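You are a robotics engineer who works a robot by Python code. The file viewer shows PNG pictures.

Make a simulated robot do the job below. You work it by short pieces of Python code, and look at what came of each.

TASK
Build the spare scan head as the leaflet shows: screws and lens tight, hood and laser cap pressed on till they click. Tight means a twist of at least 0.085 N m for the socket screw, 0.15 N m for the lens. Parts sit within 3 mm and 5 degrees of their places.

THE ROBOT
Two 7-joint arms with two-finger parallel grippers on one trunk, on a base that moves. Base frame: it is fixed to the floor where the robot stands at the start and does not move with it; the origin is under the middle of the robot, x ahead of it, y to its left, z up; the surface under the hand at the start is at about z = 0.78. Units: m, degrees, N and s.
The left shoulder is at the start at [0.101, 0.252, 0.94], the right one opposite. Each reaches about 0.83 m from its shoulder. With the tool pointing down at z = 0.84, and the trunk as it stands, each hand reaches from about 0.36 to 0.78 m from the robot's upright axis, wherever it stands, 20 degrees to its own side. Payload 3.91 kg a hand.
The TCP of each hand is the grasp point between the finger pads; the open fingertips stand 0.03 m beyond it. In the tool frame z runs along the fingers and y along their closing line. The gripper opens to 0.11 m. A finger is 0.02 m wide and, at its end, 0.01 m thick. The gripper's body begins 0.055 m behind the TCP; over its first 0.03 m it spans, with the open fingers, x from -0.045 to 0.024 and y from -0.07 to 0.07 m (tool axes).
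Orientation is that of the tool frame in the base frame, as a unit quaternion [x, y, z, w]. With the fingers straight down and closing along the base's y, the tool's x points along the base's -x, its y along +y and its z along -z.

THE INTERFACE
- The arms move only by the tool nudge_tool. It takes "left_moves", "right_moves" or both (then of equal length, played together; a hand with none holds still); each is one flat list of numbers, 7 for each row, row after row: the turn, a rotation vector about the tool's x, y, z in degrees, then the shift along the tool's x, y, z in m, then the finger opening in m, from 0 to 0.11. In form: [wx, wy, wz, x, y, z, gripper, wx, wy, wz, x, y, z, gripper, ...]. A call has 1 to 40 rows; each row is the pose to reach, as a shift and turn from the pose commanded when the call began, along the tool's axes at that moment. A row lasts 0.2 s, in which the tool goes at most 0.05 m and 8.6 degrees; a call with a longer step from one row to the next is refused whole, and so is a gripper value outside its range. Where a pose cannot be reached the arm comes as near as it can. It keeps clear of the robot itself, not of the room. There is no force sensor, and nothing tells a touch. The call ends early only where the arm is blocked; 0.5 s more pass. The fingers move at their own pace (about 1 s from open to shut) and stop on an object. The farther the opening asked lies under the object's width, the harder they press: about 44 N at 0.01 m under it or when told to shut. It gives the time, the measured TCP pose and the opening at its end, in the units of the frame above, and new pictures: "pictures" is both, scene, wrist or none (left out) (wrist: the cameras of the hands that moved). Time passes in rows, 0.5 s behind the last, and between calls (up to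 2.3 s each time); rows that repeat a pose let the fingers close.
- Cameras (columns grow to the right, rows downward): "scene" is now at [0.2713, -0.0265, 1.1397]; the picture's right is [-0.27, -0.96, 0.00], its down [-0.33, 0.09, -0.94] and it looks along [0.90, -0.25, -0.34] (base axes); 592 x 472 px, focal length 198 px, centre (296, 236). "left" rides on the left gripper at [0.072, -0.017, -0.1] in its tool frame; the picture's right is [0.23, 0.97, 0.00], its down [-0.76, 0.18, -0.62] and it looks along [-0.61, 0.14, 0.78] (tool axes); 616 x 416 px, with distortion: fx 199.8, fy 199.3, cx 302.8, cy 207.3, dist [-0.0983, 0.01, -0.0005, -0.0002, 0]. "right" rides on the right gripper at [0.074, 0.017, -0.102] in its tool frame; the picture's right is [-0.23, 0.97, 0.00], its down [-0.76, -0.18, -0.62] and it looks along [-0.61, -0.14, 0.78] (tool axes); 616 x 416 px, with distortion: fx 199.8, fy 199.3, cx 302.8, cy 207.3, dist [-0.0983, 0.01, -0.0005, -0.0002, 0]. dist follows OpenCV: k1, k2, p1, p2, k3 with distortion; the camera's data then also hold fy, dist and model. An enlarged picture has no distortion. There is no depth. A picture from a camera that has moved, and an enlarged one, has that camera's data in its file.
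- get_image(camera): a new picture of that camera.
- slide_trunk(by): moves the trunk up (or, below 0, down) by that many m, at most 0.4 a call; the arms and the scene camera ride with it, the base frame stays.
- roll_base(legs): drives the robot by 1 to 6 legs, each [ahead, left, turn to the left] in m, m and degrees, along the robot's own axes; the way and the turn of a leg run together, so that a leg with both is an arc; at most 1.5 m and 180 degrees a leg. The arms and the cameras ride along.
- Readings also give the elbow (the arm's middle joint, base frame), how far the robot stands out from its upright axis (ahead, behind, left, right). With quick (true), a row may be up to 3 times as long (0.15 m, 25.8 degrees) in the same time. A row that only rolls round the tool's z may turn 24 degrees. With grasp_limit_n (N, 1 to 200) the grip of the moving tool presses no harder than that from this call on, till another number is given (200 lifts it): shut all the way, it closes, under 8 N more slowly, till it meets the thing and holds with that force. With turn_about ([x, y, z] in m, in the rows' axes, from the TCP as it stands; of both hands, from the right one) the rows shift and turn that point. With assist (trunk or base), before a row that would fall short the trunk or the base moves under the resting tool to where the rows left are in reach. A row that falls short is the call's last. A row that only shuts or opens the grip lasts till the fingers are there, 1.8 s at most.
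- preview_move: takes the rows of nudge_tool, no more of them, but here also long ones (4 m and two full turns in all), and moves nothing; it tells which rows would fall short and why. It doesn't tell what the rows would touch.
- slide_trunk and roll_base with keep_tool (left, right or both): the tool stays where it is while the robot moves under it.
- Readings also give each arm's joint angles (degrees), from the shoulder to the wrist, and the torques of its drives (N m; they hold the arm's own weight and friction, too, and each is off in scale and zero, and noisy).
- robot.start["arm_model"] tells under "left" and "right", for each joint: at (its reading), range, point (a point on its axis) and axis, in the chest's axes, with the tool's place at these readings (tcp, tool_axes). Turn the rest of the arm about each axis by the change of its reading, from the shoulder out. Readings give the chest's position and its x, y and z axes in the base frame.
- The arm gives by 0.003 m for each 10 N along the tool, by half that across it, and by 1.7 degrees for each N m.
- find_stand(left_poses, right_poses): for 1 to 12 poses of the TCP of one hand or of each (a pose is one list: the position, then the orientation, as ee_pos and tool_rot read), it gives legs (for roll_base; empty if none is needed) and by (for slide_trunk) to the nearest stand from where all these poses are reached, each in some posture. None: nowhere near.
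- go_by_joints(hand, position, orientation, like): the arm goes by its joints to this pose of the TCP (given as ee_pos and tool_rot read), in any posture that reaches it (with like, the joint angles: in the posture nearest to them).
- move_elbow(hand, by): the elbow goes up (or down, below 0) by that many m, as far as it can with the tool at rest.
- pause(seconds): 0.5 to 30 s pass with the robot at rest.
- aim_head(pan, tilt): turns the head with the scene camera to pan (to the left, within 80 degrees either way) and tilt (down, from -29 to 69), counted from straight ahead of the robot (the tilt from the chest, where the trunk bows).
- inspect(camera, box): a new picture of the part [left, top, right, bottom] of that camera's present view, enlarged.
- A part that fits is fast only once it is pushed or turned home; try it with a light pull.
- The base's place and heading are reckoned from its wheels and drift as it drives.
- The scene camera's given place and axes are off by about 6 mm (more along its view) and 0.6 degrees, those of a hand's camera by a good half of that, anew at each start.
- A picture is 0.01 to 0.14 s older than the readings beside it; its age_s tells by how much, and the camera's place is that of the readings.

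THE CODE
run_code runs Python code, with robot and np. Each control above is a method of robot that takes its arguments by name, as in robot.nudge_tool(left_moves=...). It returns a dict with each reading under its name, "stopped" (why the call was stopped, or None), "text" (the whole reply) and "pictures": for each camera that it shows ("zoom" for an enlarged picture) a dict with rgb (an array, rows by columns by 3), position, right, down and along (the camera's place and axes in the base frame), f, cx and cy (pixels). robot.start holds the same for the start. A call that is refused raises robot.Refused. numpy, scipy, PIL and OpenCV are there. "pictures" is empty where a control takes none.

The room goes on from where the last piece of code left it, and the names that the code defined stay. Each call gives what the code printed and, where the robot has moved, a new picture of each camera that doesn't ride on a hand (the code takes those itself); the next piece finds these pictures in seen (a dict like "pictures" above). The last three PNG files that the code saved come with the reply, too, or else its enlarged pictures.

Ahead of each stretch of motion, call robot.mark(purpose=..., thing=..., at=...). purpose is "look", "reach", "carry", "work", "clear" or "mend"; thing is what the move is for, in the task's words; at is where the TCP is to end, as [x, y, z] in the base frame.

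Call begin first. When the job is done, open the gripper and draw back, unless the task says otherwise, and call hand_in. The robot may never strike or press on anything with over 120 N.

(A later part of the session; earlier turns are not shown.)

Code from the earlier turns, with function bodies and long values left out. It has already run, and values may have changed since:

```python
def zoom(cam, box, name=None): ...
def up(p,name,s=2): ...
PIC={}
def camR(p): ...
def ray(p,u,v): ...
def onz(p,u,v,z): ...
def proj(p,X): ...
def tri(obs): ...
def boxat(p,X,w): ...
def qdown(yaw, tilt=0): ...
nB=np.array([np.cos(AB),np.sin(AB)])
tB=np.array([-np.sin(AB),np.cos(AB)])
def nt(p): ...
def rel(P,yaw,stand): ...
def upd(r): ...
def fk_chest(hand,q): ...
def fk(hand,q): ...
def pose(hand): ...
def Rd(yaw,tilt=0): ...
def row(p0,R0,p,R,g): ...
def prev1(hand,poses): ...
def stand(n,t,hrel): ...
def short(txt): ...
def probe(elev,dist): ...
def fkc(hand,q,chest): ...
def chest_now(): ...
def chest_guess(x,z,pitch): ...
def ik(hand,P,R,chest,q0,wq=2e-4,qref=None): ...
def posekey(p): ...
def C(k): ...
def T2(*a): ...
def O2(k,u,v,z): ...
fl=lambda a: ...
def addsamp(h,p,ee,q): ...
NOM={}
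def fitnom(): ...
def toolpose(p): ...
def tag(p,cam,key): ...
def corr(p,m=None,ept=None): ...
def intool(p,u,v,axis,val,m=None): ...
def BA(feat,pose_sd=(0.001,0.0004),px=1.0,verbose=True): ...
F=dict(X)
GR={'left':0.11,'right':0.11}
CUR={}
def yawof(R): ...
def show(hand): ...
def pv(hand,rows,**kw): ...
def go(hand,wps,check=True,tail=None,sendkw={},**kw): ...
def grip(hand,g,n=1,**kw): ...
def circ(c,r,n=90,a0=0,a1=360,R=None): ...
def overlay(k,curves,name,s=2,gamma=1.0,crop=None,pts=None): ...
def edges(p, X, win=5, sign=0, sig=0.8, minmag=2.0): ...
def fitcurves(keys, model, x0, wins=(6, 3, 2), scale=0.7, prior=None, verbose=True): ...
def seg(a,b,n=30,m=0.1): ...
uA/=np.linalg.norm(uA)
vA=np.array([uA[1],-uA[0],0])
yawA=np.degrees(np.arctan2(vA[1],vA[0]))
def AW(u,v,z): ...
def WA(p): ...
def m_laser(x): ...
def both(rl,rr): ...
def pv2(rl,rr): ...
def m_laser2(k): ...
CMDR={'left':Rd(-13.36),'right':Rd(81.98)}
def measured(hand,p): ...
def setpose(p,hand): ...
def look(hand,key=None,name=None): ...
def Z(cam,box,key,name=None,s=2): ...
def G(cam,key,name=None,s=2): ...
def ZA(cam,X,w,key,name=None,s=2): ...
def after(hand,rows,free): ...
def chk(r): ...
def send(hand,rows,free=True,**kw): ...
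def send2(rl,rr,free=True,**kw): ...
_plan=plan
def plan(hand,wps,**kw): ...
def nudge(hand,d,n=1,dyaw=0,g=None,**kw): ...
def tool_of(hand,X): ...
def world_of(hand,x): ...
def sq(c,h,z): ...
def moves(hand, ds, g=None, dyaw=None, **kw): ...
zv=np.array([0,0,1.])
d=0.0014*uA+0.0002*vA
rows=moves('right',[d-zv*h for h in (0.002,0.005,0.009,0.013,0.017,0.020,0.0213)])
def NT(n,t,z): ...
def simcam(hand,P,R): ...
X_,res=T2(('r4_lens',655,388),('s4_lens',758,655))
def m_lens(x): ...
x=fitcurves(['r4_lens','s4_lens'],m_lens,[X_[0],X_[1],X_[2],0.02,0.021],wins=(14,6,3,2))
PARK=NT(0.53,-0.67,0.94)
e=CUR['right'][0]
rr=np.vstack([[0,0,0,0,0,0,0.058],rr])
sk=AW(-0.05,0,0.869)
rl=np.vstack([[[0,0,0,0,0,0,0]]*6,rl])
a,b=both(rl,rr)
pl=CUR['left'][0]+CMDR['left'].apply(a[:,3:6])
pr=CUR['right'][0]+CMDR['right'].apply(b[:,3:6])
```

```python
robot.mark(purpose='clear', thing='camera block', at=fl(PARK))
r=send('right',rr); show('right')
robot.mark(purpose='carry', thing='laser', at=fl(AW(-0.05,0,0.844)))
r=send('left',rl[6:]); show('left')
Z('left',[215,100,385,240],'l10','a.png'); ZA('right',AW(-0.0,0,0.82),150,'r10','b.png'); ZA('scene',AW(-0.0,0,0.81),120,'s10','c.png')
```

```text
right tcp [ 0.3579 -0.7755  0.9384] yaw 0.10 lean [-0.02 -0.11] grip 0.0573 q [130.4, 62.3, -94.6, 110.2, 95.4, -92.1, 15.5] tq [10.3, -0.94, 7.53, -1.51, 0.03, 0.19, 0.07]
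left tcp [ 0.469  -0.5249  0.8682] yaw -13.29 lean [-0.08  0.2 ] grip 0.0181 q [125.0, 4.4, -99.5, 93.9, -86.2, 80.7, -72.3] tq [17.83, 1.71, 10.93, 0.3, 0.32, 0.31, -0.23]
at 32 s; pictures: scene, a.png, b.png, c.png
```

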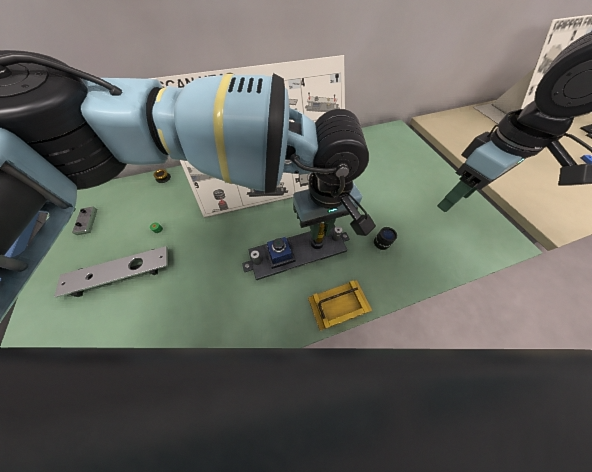

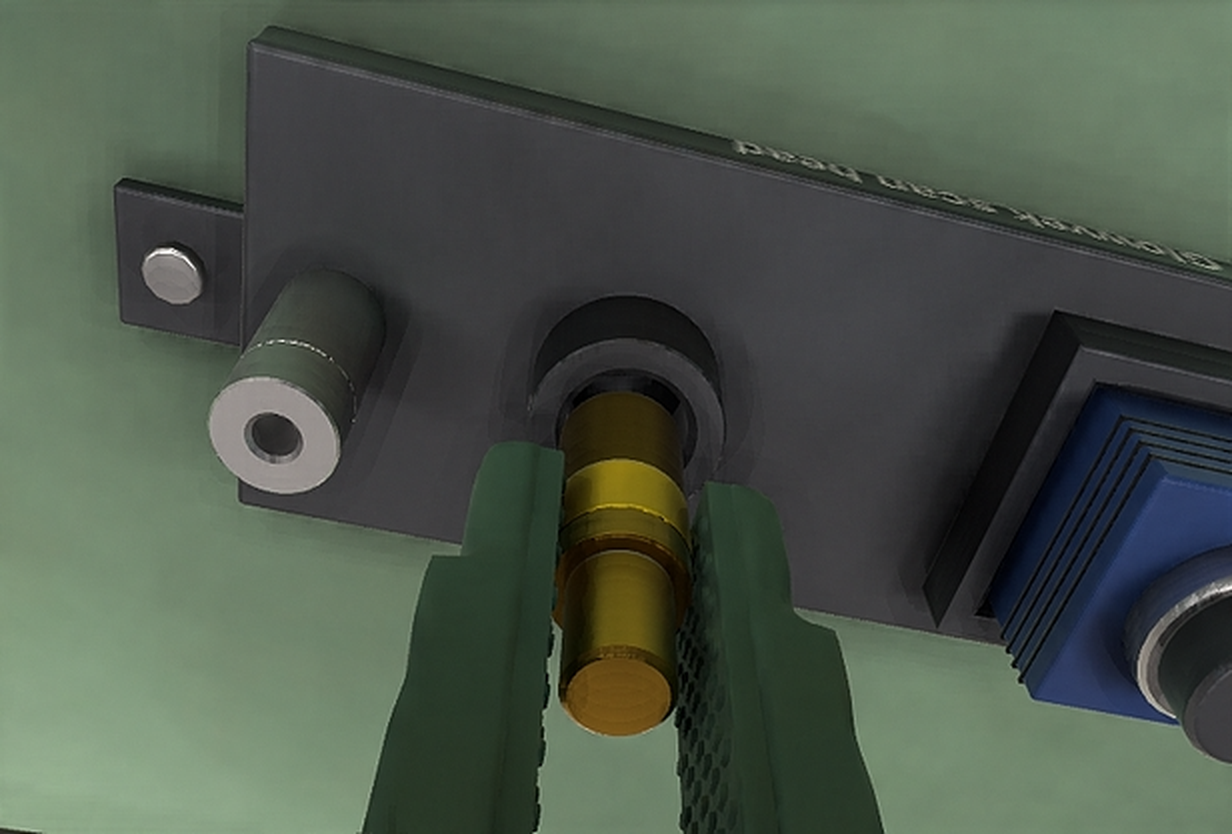

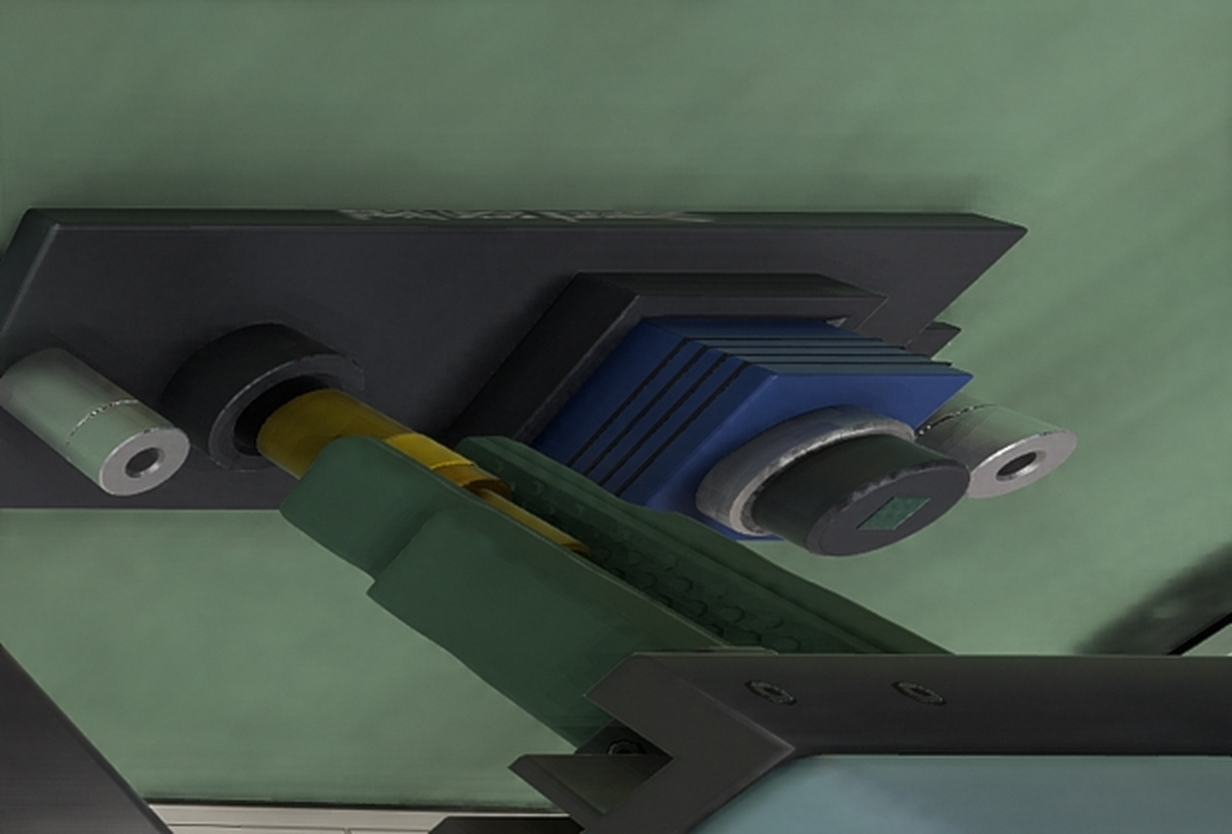

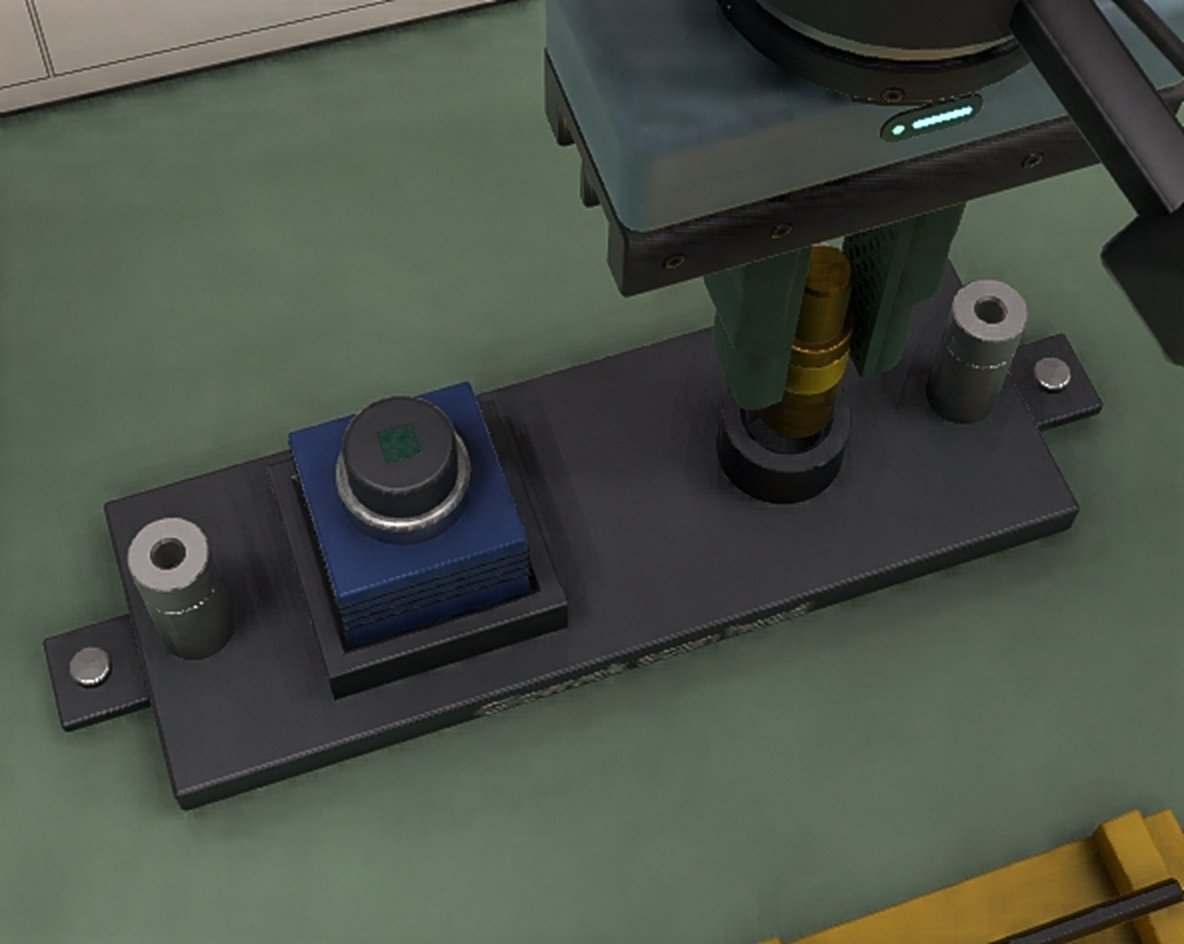

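```python
def azim(k,X):
    d=C(k)['position']-np.array(X); return float(np.degrees(np.arctan2(d[1],d[0])))
def arc(k,c,r,half,far=False,n=60,off=0):
    a=azim(k,c)+(180 if far else 0)+off; return circ(c,r,n,a-half,a+half)
def fitc(k,c,r,half,far=False,fixr=False,off=0,wins=(8,4,2),sign=0,verbose=False):
    a=azim(k,c)+(180 if far else 0)+off
    m=lambda x:[(k,circ([x[0],x[1],c[2]],x[2],70,a-half,a+half),sign)]
    x=fitcurves([k],m,[c[0],c[1],r],wins=wins,prior=(lambda y:[(y[2]-r)/0.00001]) if fixr else None,verbose=verbose)
    return np.r_[x[:2],c[2]],x[2],m(x)[0][1]
Z('left',[230,130,330,200],'l10b'); ZA('right',AW(-0.07,0,0.82),100,'r10b'); ZA('scene',AW(-0.07,0,0.82),70,'s10b')
zb=CUR['left'][0][2]-0.0536
for k,nm in (('l10b','a.png'),('r10b','b.png'),('s10b','c.png')):
    c0,r0,cv0=fitc(k,AW(-0.1,0,0.831),0.0095,179)
    off=c0-AW(-0.1,0,0.831)
    c1,r1,cv1=fitc(k,AW(-0.05,0,0.8088)+off,0.0155,80,wins=(5,3,2))
    lb=world_of('left',[0,0,0.0536])+(0 if k=='l10b' else off)
    c2,r2,cv2=fitc(k,lb,0.0095,50,fixr=True,wins=(6,3,2))
    print(k,'post',(WA(c0)*1000).round(2),round(r0*1000,2),'sock',(WA(c1)*1000).round(2),round(r1*1000,2),'laser',(WA(c2)*1000).round(2))
    overlay(k,[cv0,cv1,cv2],nm,gamma=0.7)
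import cv2
```

```text
l10b post [-99.61  -0.26 831.  ] 8.99 sock [-49.72  -0.54 808.8 ] 15.62 laser [-50.56  -0.71 814.56]
r10b post [-99.34   0.86 831.  ] 9.01 sock [-49.78   0.64 808.8 ] 15.66 laser [-49.89   0.14 814.56]
s10b post [-99.89   0.17 831.  ] 8.87 sock [-50.09   0.45 808.8 ] 16.12 laser [-51.34  -0.39 814.56]
at 32 s; pictures: a.png, b.png, c.png
```

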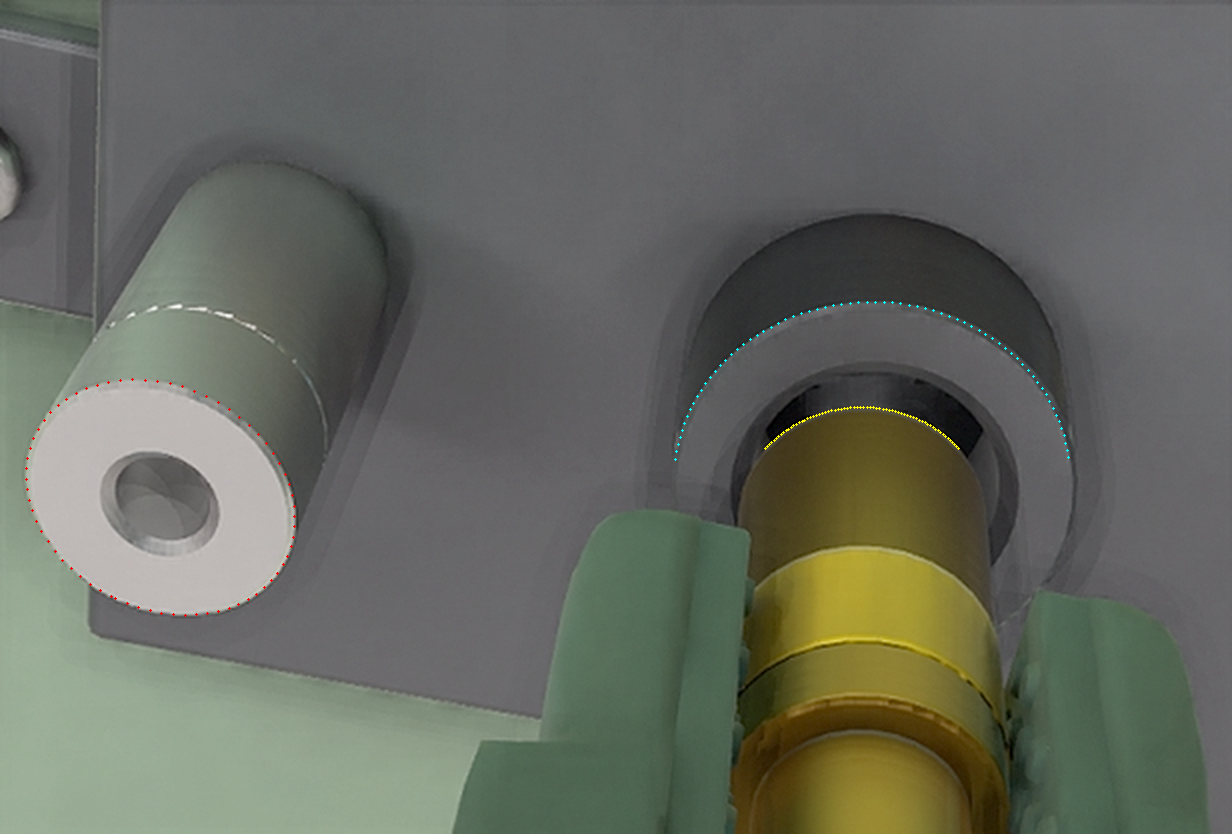

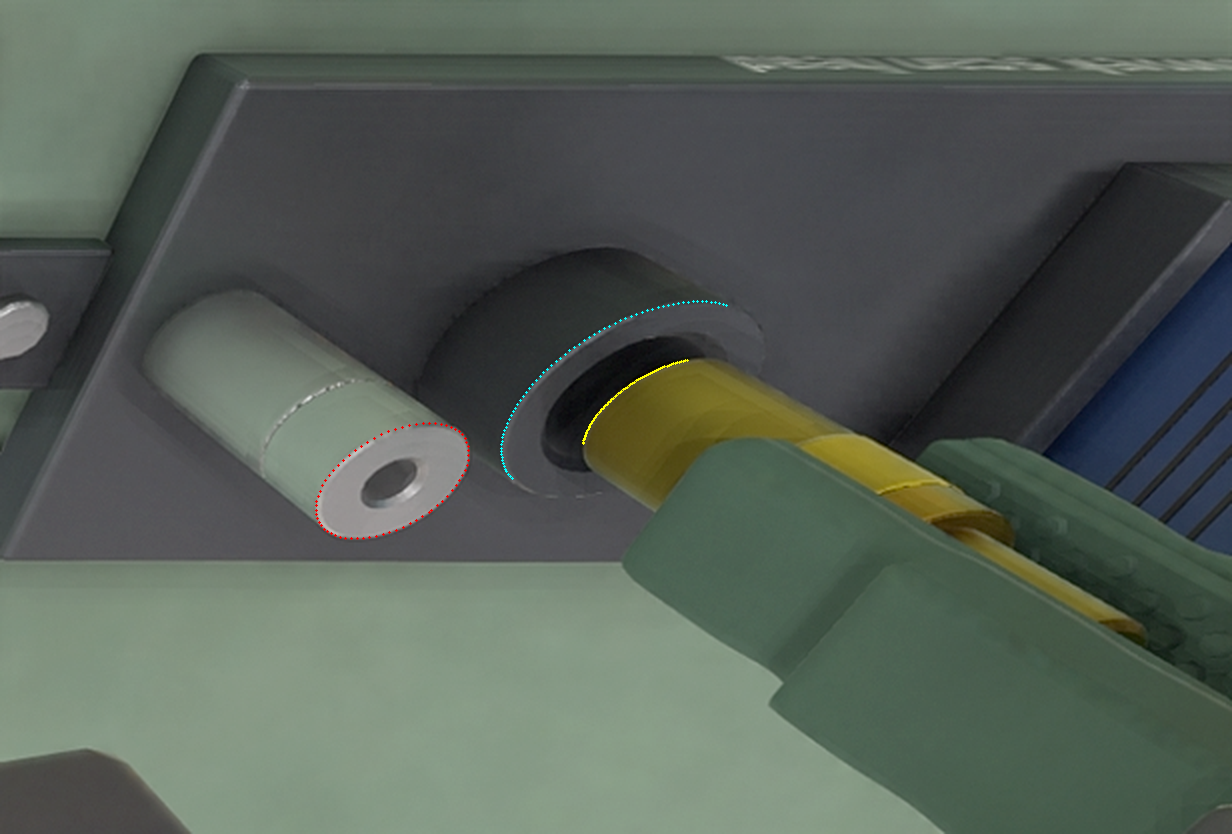

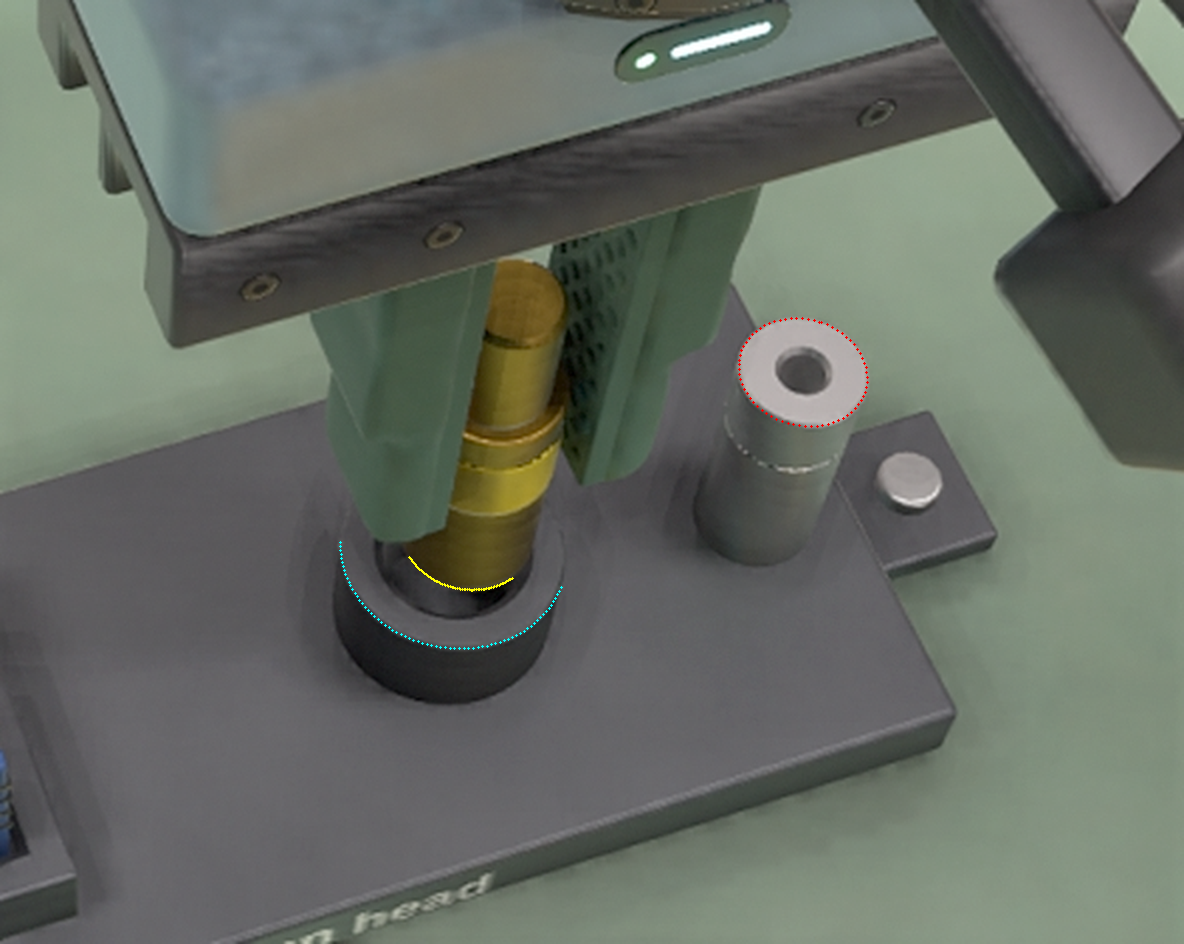

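```python
d=0.0009*uA+0.0005*vA
robot.mark(purpose='carry', thing='laser', at=fl(AW(-0.05,0,0.844)))
rows=moves('left',[d-zv*h for h in (0.002,0.005,0.009,0.014,0.019,0.0225,0.0245)])
r=send('left',rows); show('left')
Z('left',[215,100,385,240],'l11','a.png'); ZA('right',AW(-0.03,0,0.82),120,'r11','b.png')
```

```text
left tcp [ 0.4705 -0.5237  0.8454] yaw -13.26 lean [0.18 0.06] grip 0.0181 q [122.9, 4.2, -101.1, 93.7, -88.5, 79.1, -72.0] tq [16.25, 0.72, 10.79, 1.69, 0.64, -0.24, -0.23]
at 34 s; pictures: scene, a.png, b.png
```

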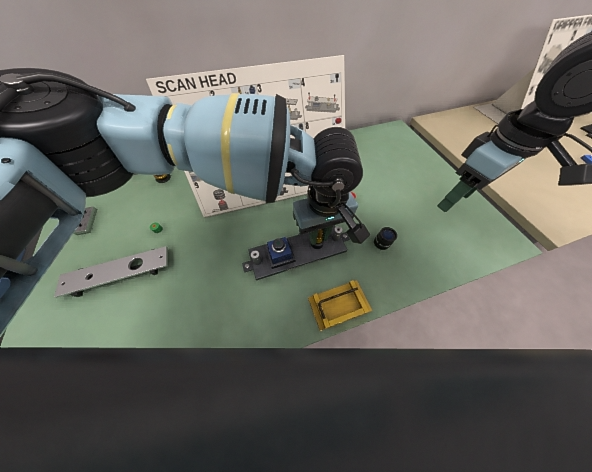

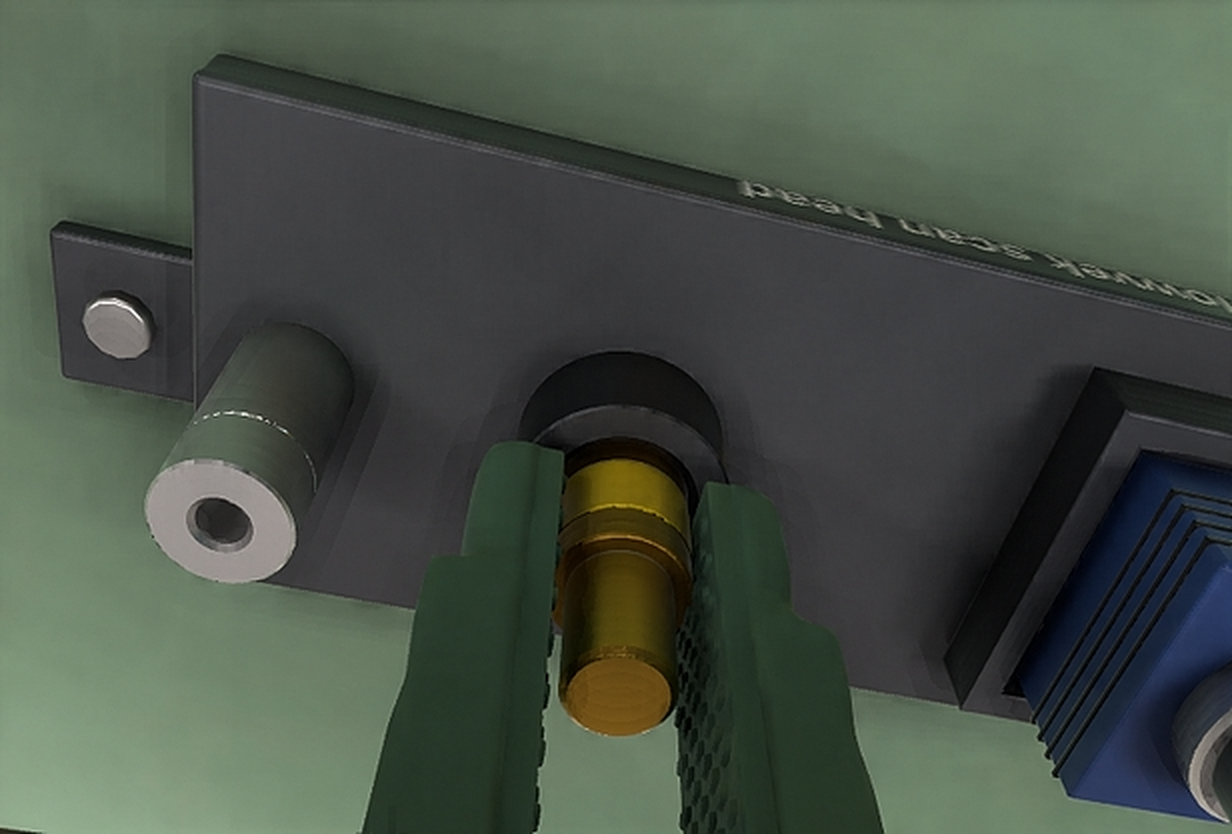

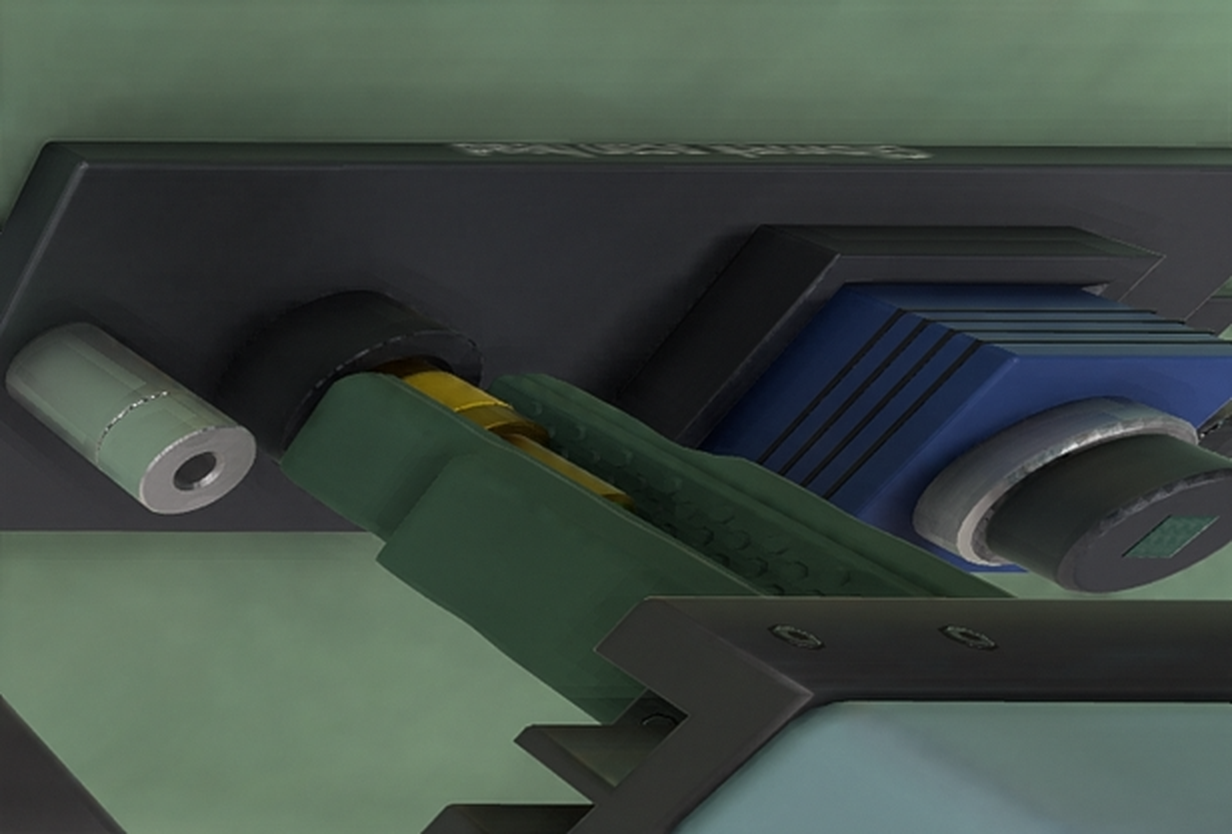

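```python
plC=(F['pl_h1']+F['pl_h4'])/2; plYaw=np.degrees(np.arctan2(*(F['pl_h1']-F['pl_h4'])[[1,0]])); print(plC,plYaw)
e=CUR['left'][0]
GR['left']=0.031
rl=plan('left',[(e+[0,0,0.07],None,0.031,0.025),([plC[0],plC[1],0.915],plYaw,0.075,0.045),([plC[0],plC[1],0.855],None,0.075,0.025)],rad=0.035)
rl=np.vstack([[0,0,0,0,0,0,0.031],rl]); print(len(rl),pv('left',rl))
# the later carry, previewed behind it
st_=(CUR['left'][0],CMDR['left'])
full=_plan('left',[(e+[0,0,0.07],None,0.031,0.025),([plC[0],plC[1],0.915],plYaw,0.075,0.1),([plC[0],plC[1],0.817],None,0.075,0.1),([plC[0],plC[1],0.9],None,0.075,0.1),(AW(0,0,0.9),yawA-90,None,0.1),(AW(0,0,0.854),None,None,0.1)],start=st_,w=16,rad=0.002)
print(len(full),pv('left',full))
```

```text
[ 0.6554 -0.0943  0.7993] 76.59452882997785
18 every row is in reach
23 every row is in reach
at 34 s; pictures: scene
```

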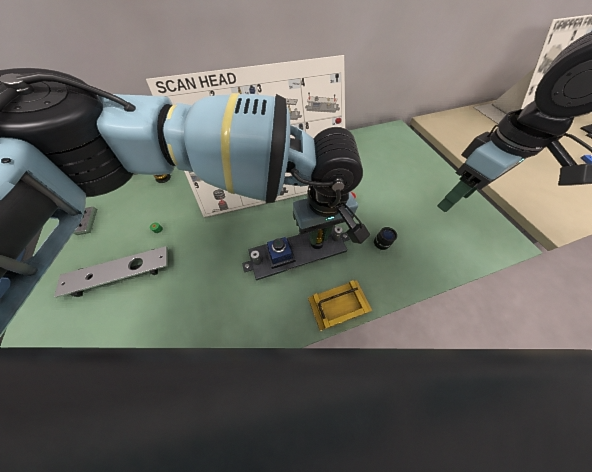

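```python
robot.mark(purpose='clear', thing='laser', at=fl(e+[0,0,0.07]))
r=send('left',rl[:1])
robot.mark(purpose='reach', thing='top plate', at=[float(plC[0]),float(plC[1]),0.817])
r=send('left',rl[1:]); show('left')
G('left','L12','a.png'); ZA('right',AW(0,0,0.83),160,'r12','b.png'); ZA('scene',AW(0,0,0.82),115,'s12','c.png')
```

```text
left tcp [ 0.6551 -0.0954  0.8537] yaw 76.50 lean [-0.11 -0.06] grip 0.0752 q [125.1, 87.4, -102.8, 127.4, -94.9, 83.1, -31.0] tq [8.95, 0.96, 9.99, 1.93, 0.23, 0.28, -0.19]
at 39 s; pictures: scene, a.png, b.png, c.png
```

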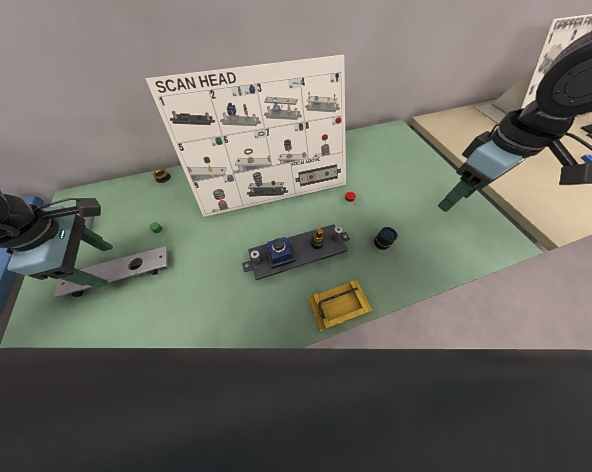

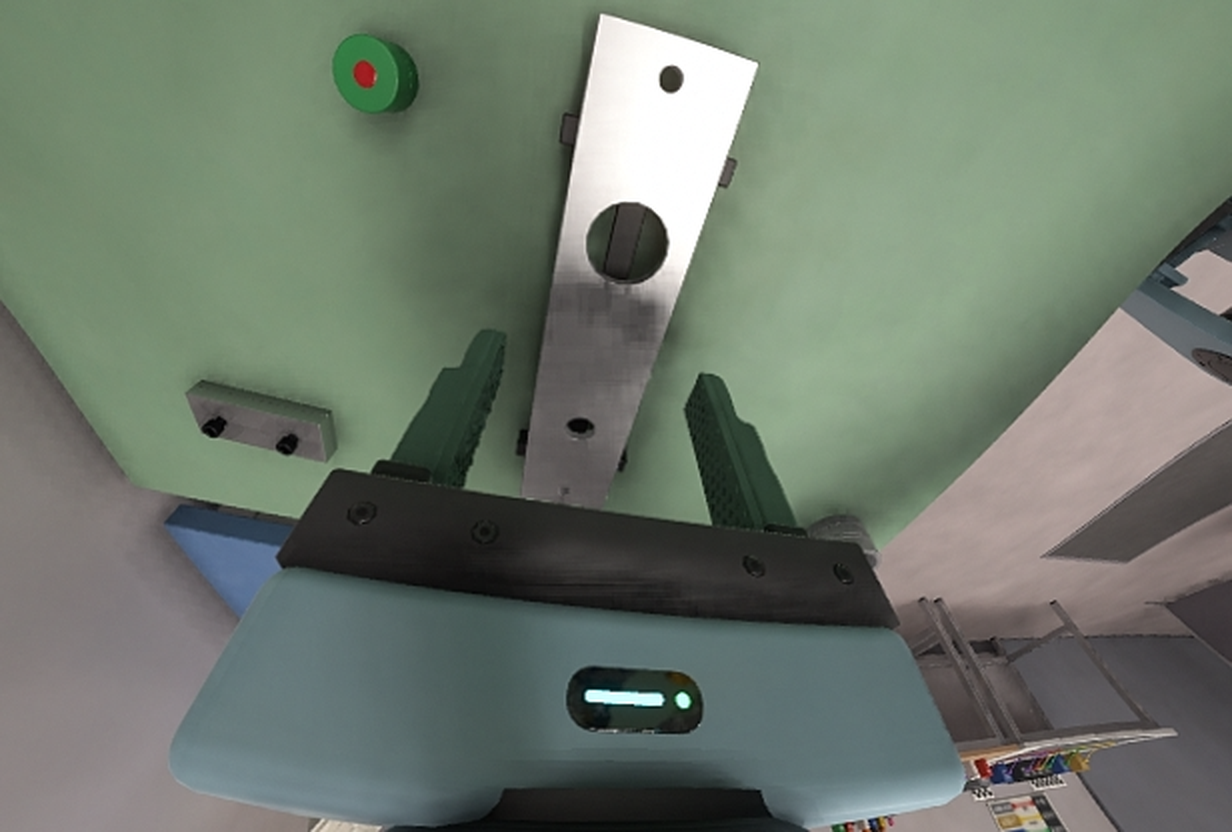

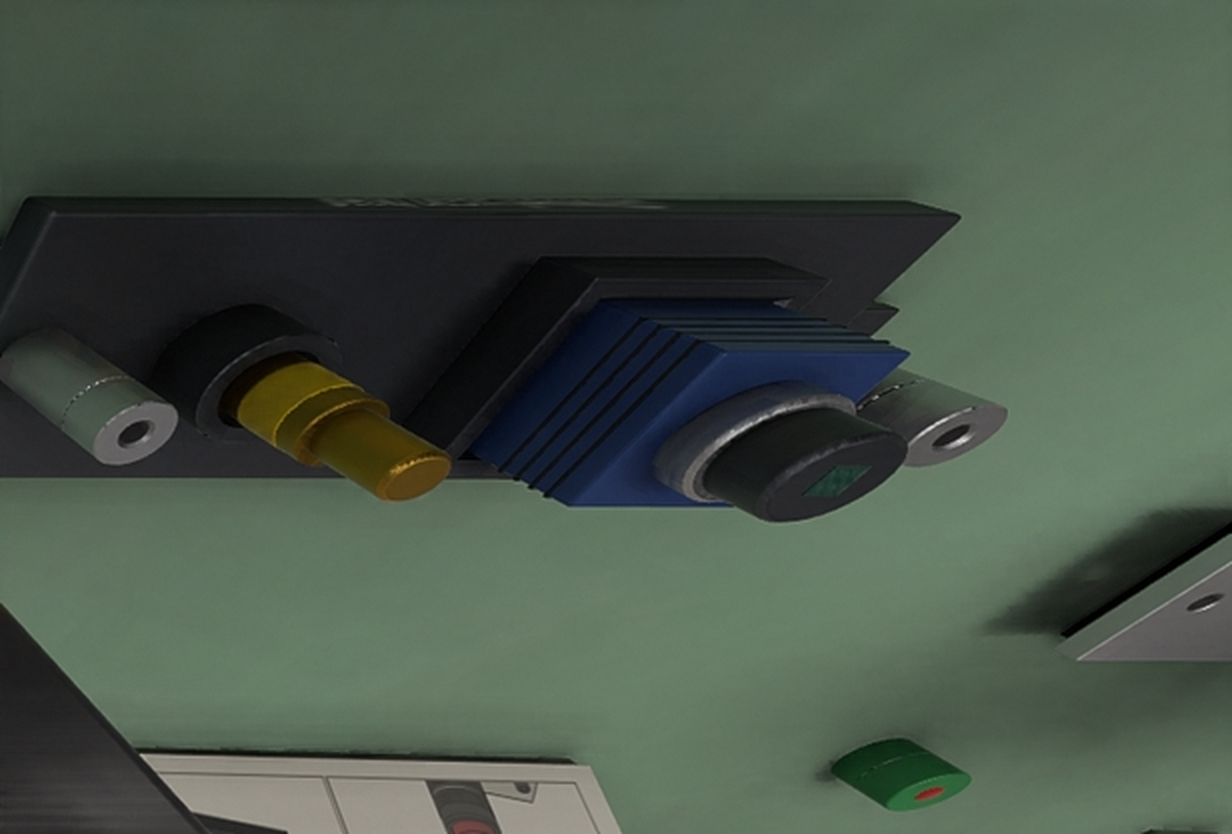

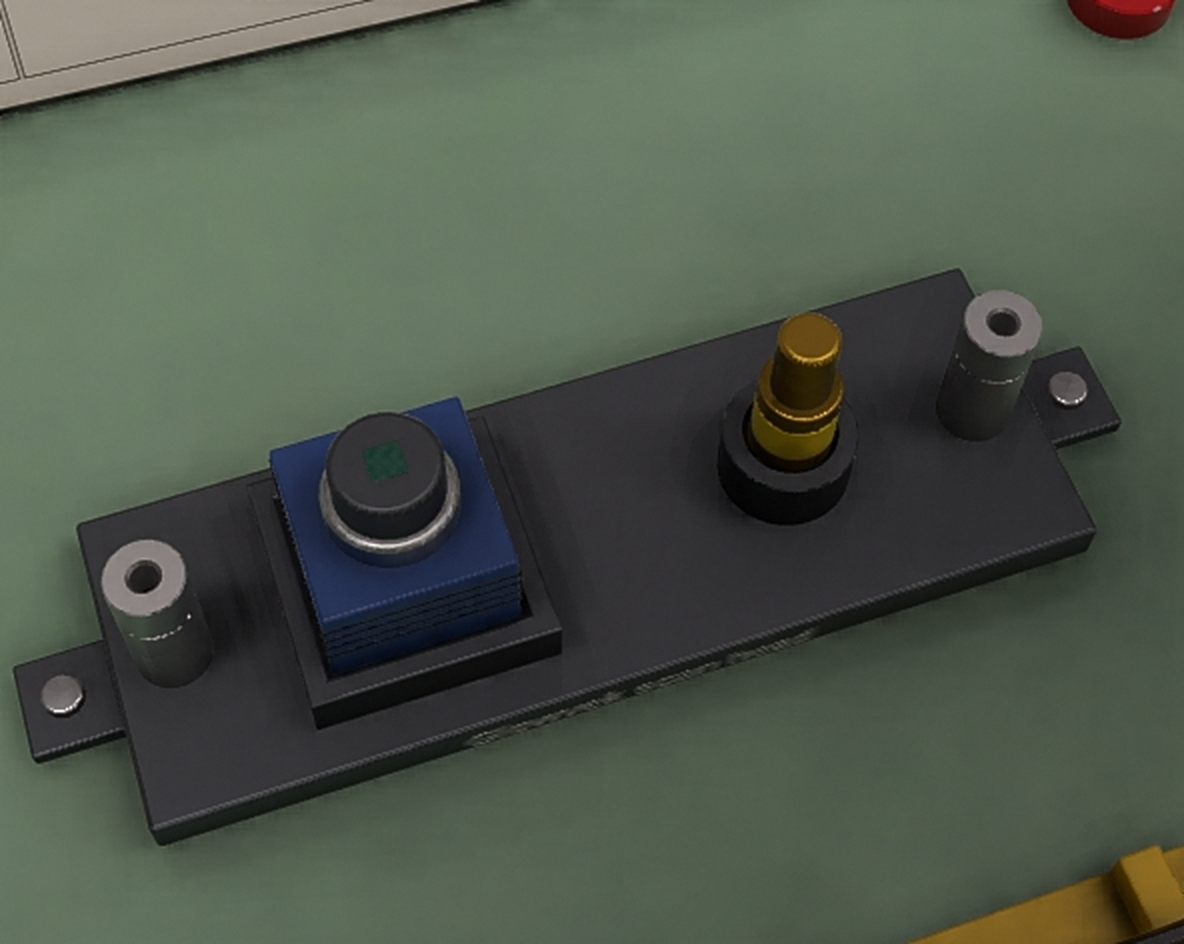

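```python
for n,o in dict(postL=[('r12',952,436),('s12',144,577)],postR=[('r12',135,432),('s12',1003,322)],camtop=[('r12',835,481),('s12',386,461)],laser=[('r12',415,477),('s12',809,339)],camNR=[('r12',724,351),('s12',521,568)],camNL=[('r12',910,351),('s12',324,620)]).items():
    X_,res=T2(*o); print(n,(WA(X_)*1000).round(2),res)
Z('left',[270,0,390,150],'l12a'); Z('left',[245,170,345,255],'l12b'); Z('left',[80,170,180,240],'l12scr','c.png'); Z('left',[150,5,225,65],'l12cap')
pu=np.r_[np.cos(np.radians(plYaw)),np.sin(np.radians(plYaw)),0]
cv=[]
for k,u,r_ in [('l12a',-0.1,0.0038),('l12a',-0.045,0.0165),('l12b',0.05,0.008),('l12b',0.1,0.0038)]:
    c,rr_,cc=fitc(k,plC+u*pu,r_,179 if k=='l12a' else 100,wins=(10,4,2)); print(u,c,rr_,tool_of('left',c)); cv.append(cc)
overlay('l12a',cv[:2],'a.png'); overlay('l12b',cv[2:],'b.png')
```

```text
postL [100.24   0.24 831.15] [0.0001, 0.0001]
postR [-99.84   0.22 831.31] [0.0, 0.0]
camtop [ 45.42  -0.21 851.61] [0.0002, 0.0002]
laser [-49.61  -0.13 850.68] [0.0002, 0.0002]
camNR [ 23.65 -22.51 830.83] [0.0007, 0.0007]
camNL [ 66.67 -21.86 831.08] [0.0002, 0.0002]
-0.1 [ 0.6318 -0.1921  0.7993] 0.003971813107637705 [0.0994 0.     0.0545]
-0.045 [ 0.6446 -0.1385  0.7993] 0.015904231742259606 [0.0443 0.0001 0.0545]
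0.05 [ 0.6669 -0.0452  0.7993] 0.007884226429928585 [-0.0516  0.0002  0.0543]
0.1 [0.6786 0.0038 0.7993] 0.00398332868897145 [-0.102   0.0002  0.0543]
at 39 s; pictures: c.png, a.png, b.png
```

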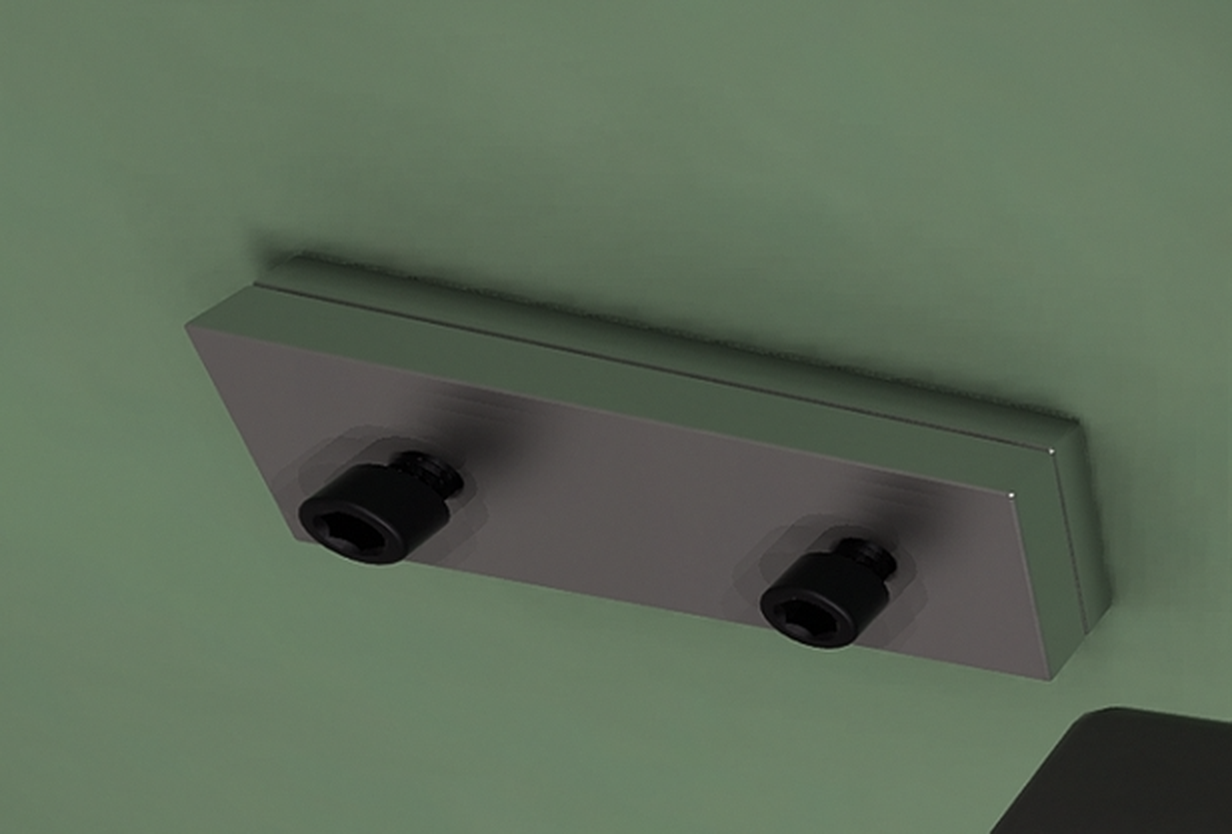

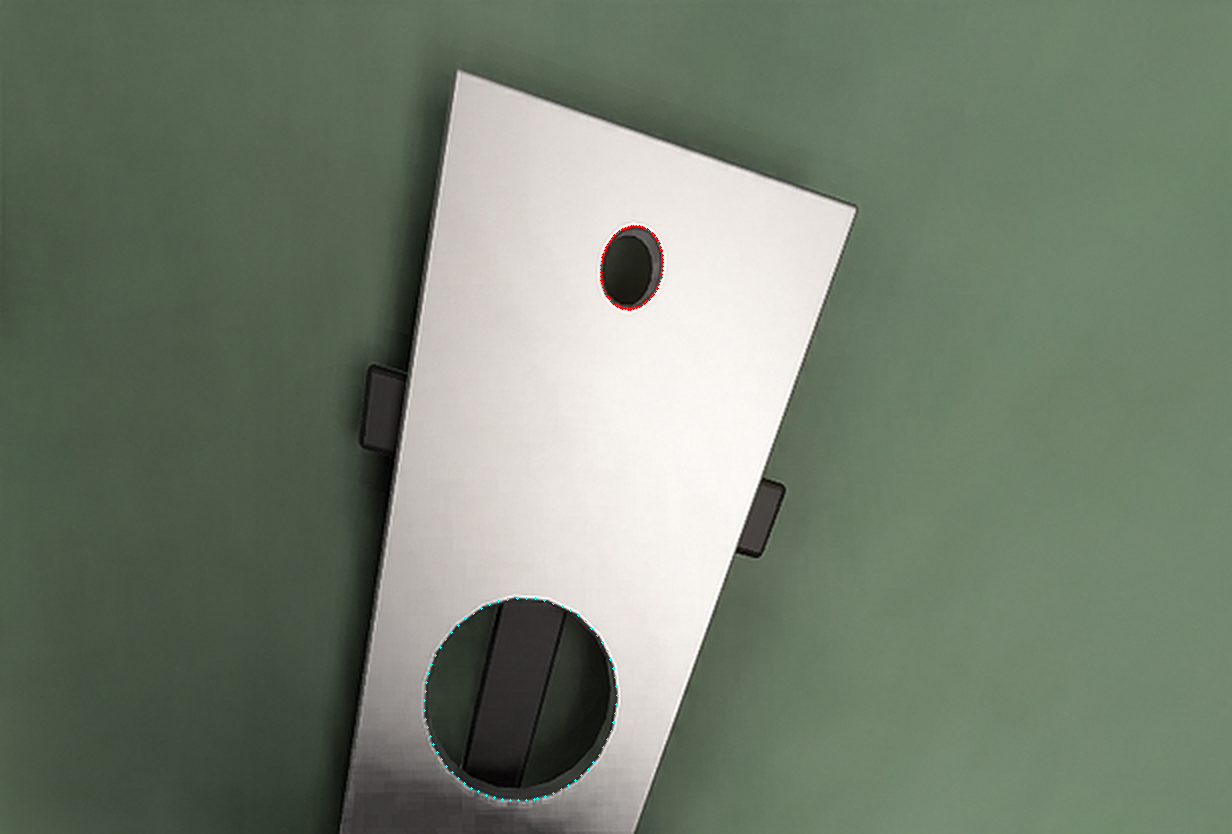

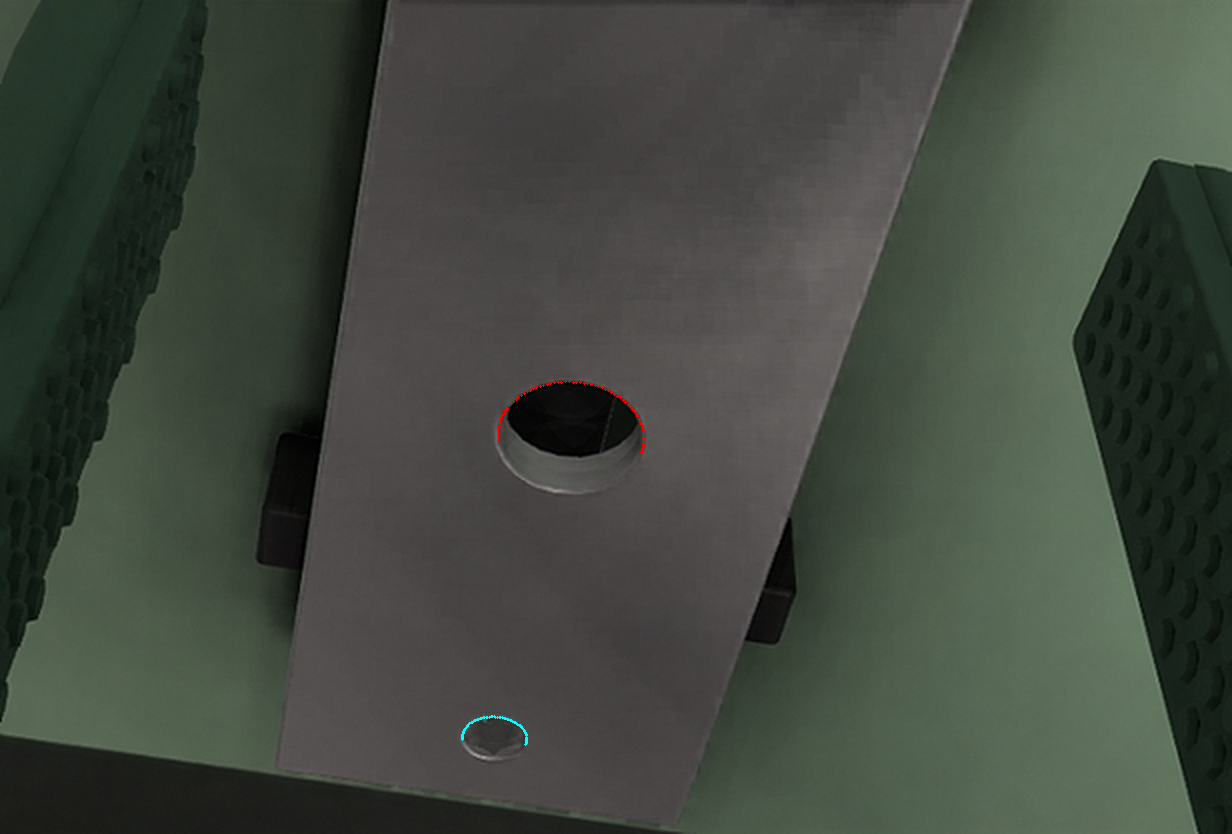

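```python
robot.mark(purpose='reach', thing='top plate', at=[float(plC[0]),float(plC[1]),0.817])
rows=np.array([[0,0,0,-0.0007,0,h,g] for h,g in [(0.010,0.072),(0.022,0.068),(0.032,0.065),(0.0362,0.063)]])
r=send('left',rows); show('left')
p=G('left','L13','a.png')
print(tool_of('left',plC))
```

```text
left tcp [ 0.6563 -0.0946  0.8165] yaw 76.52 lean [-0.2  -0.07] grip 0.0628 q [120.4, 85.9, -105.2, 125.7, -99.0, 77.5, -30.5] tq [8.42, 1.14, 10.01, 2.42, 0.16, 0.16, -0.19]
[-0.0001  0.0009  0.0172]
at 40 s; pictures: scene, a.png
```

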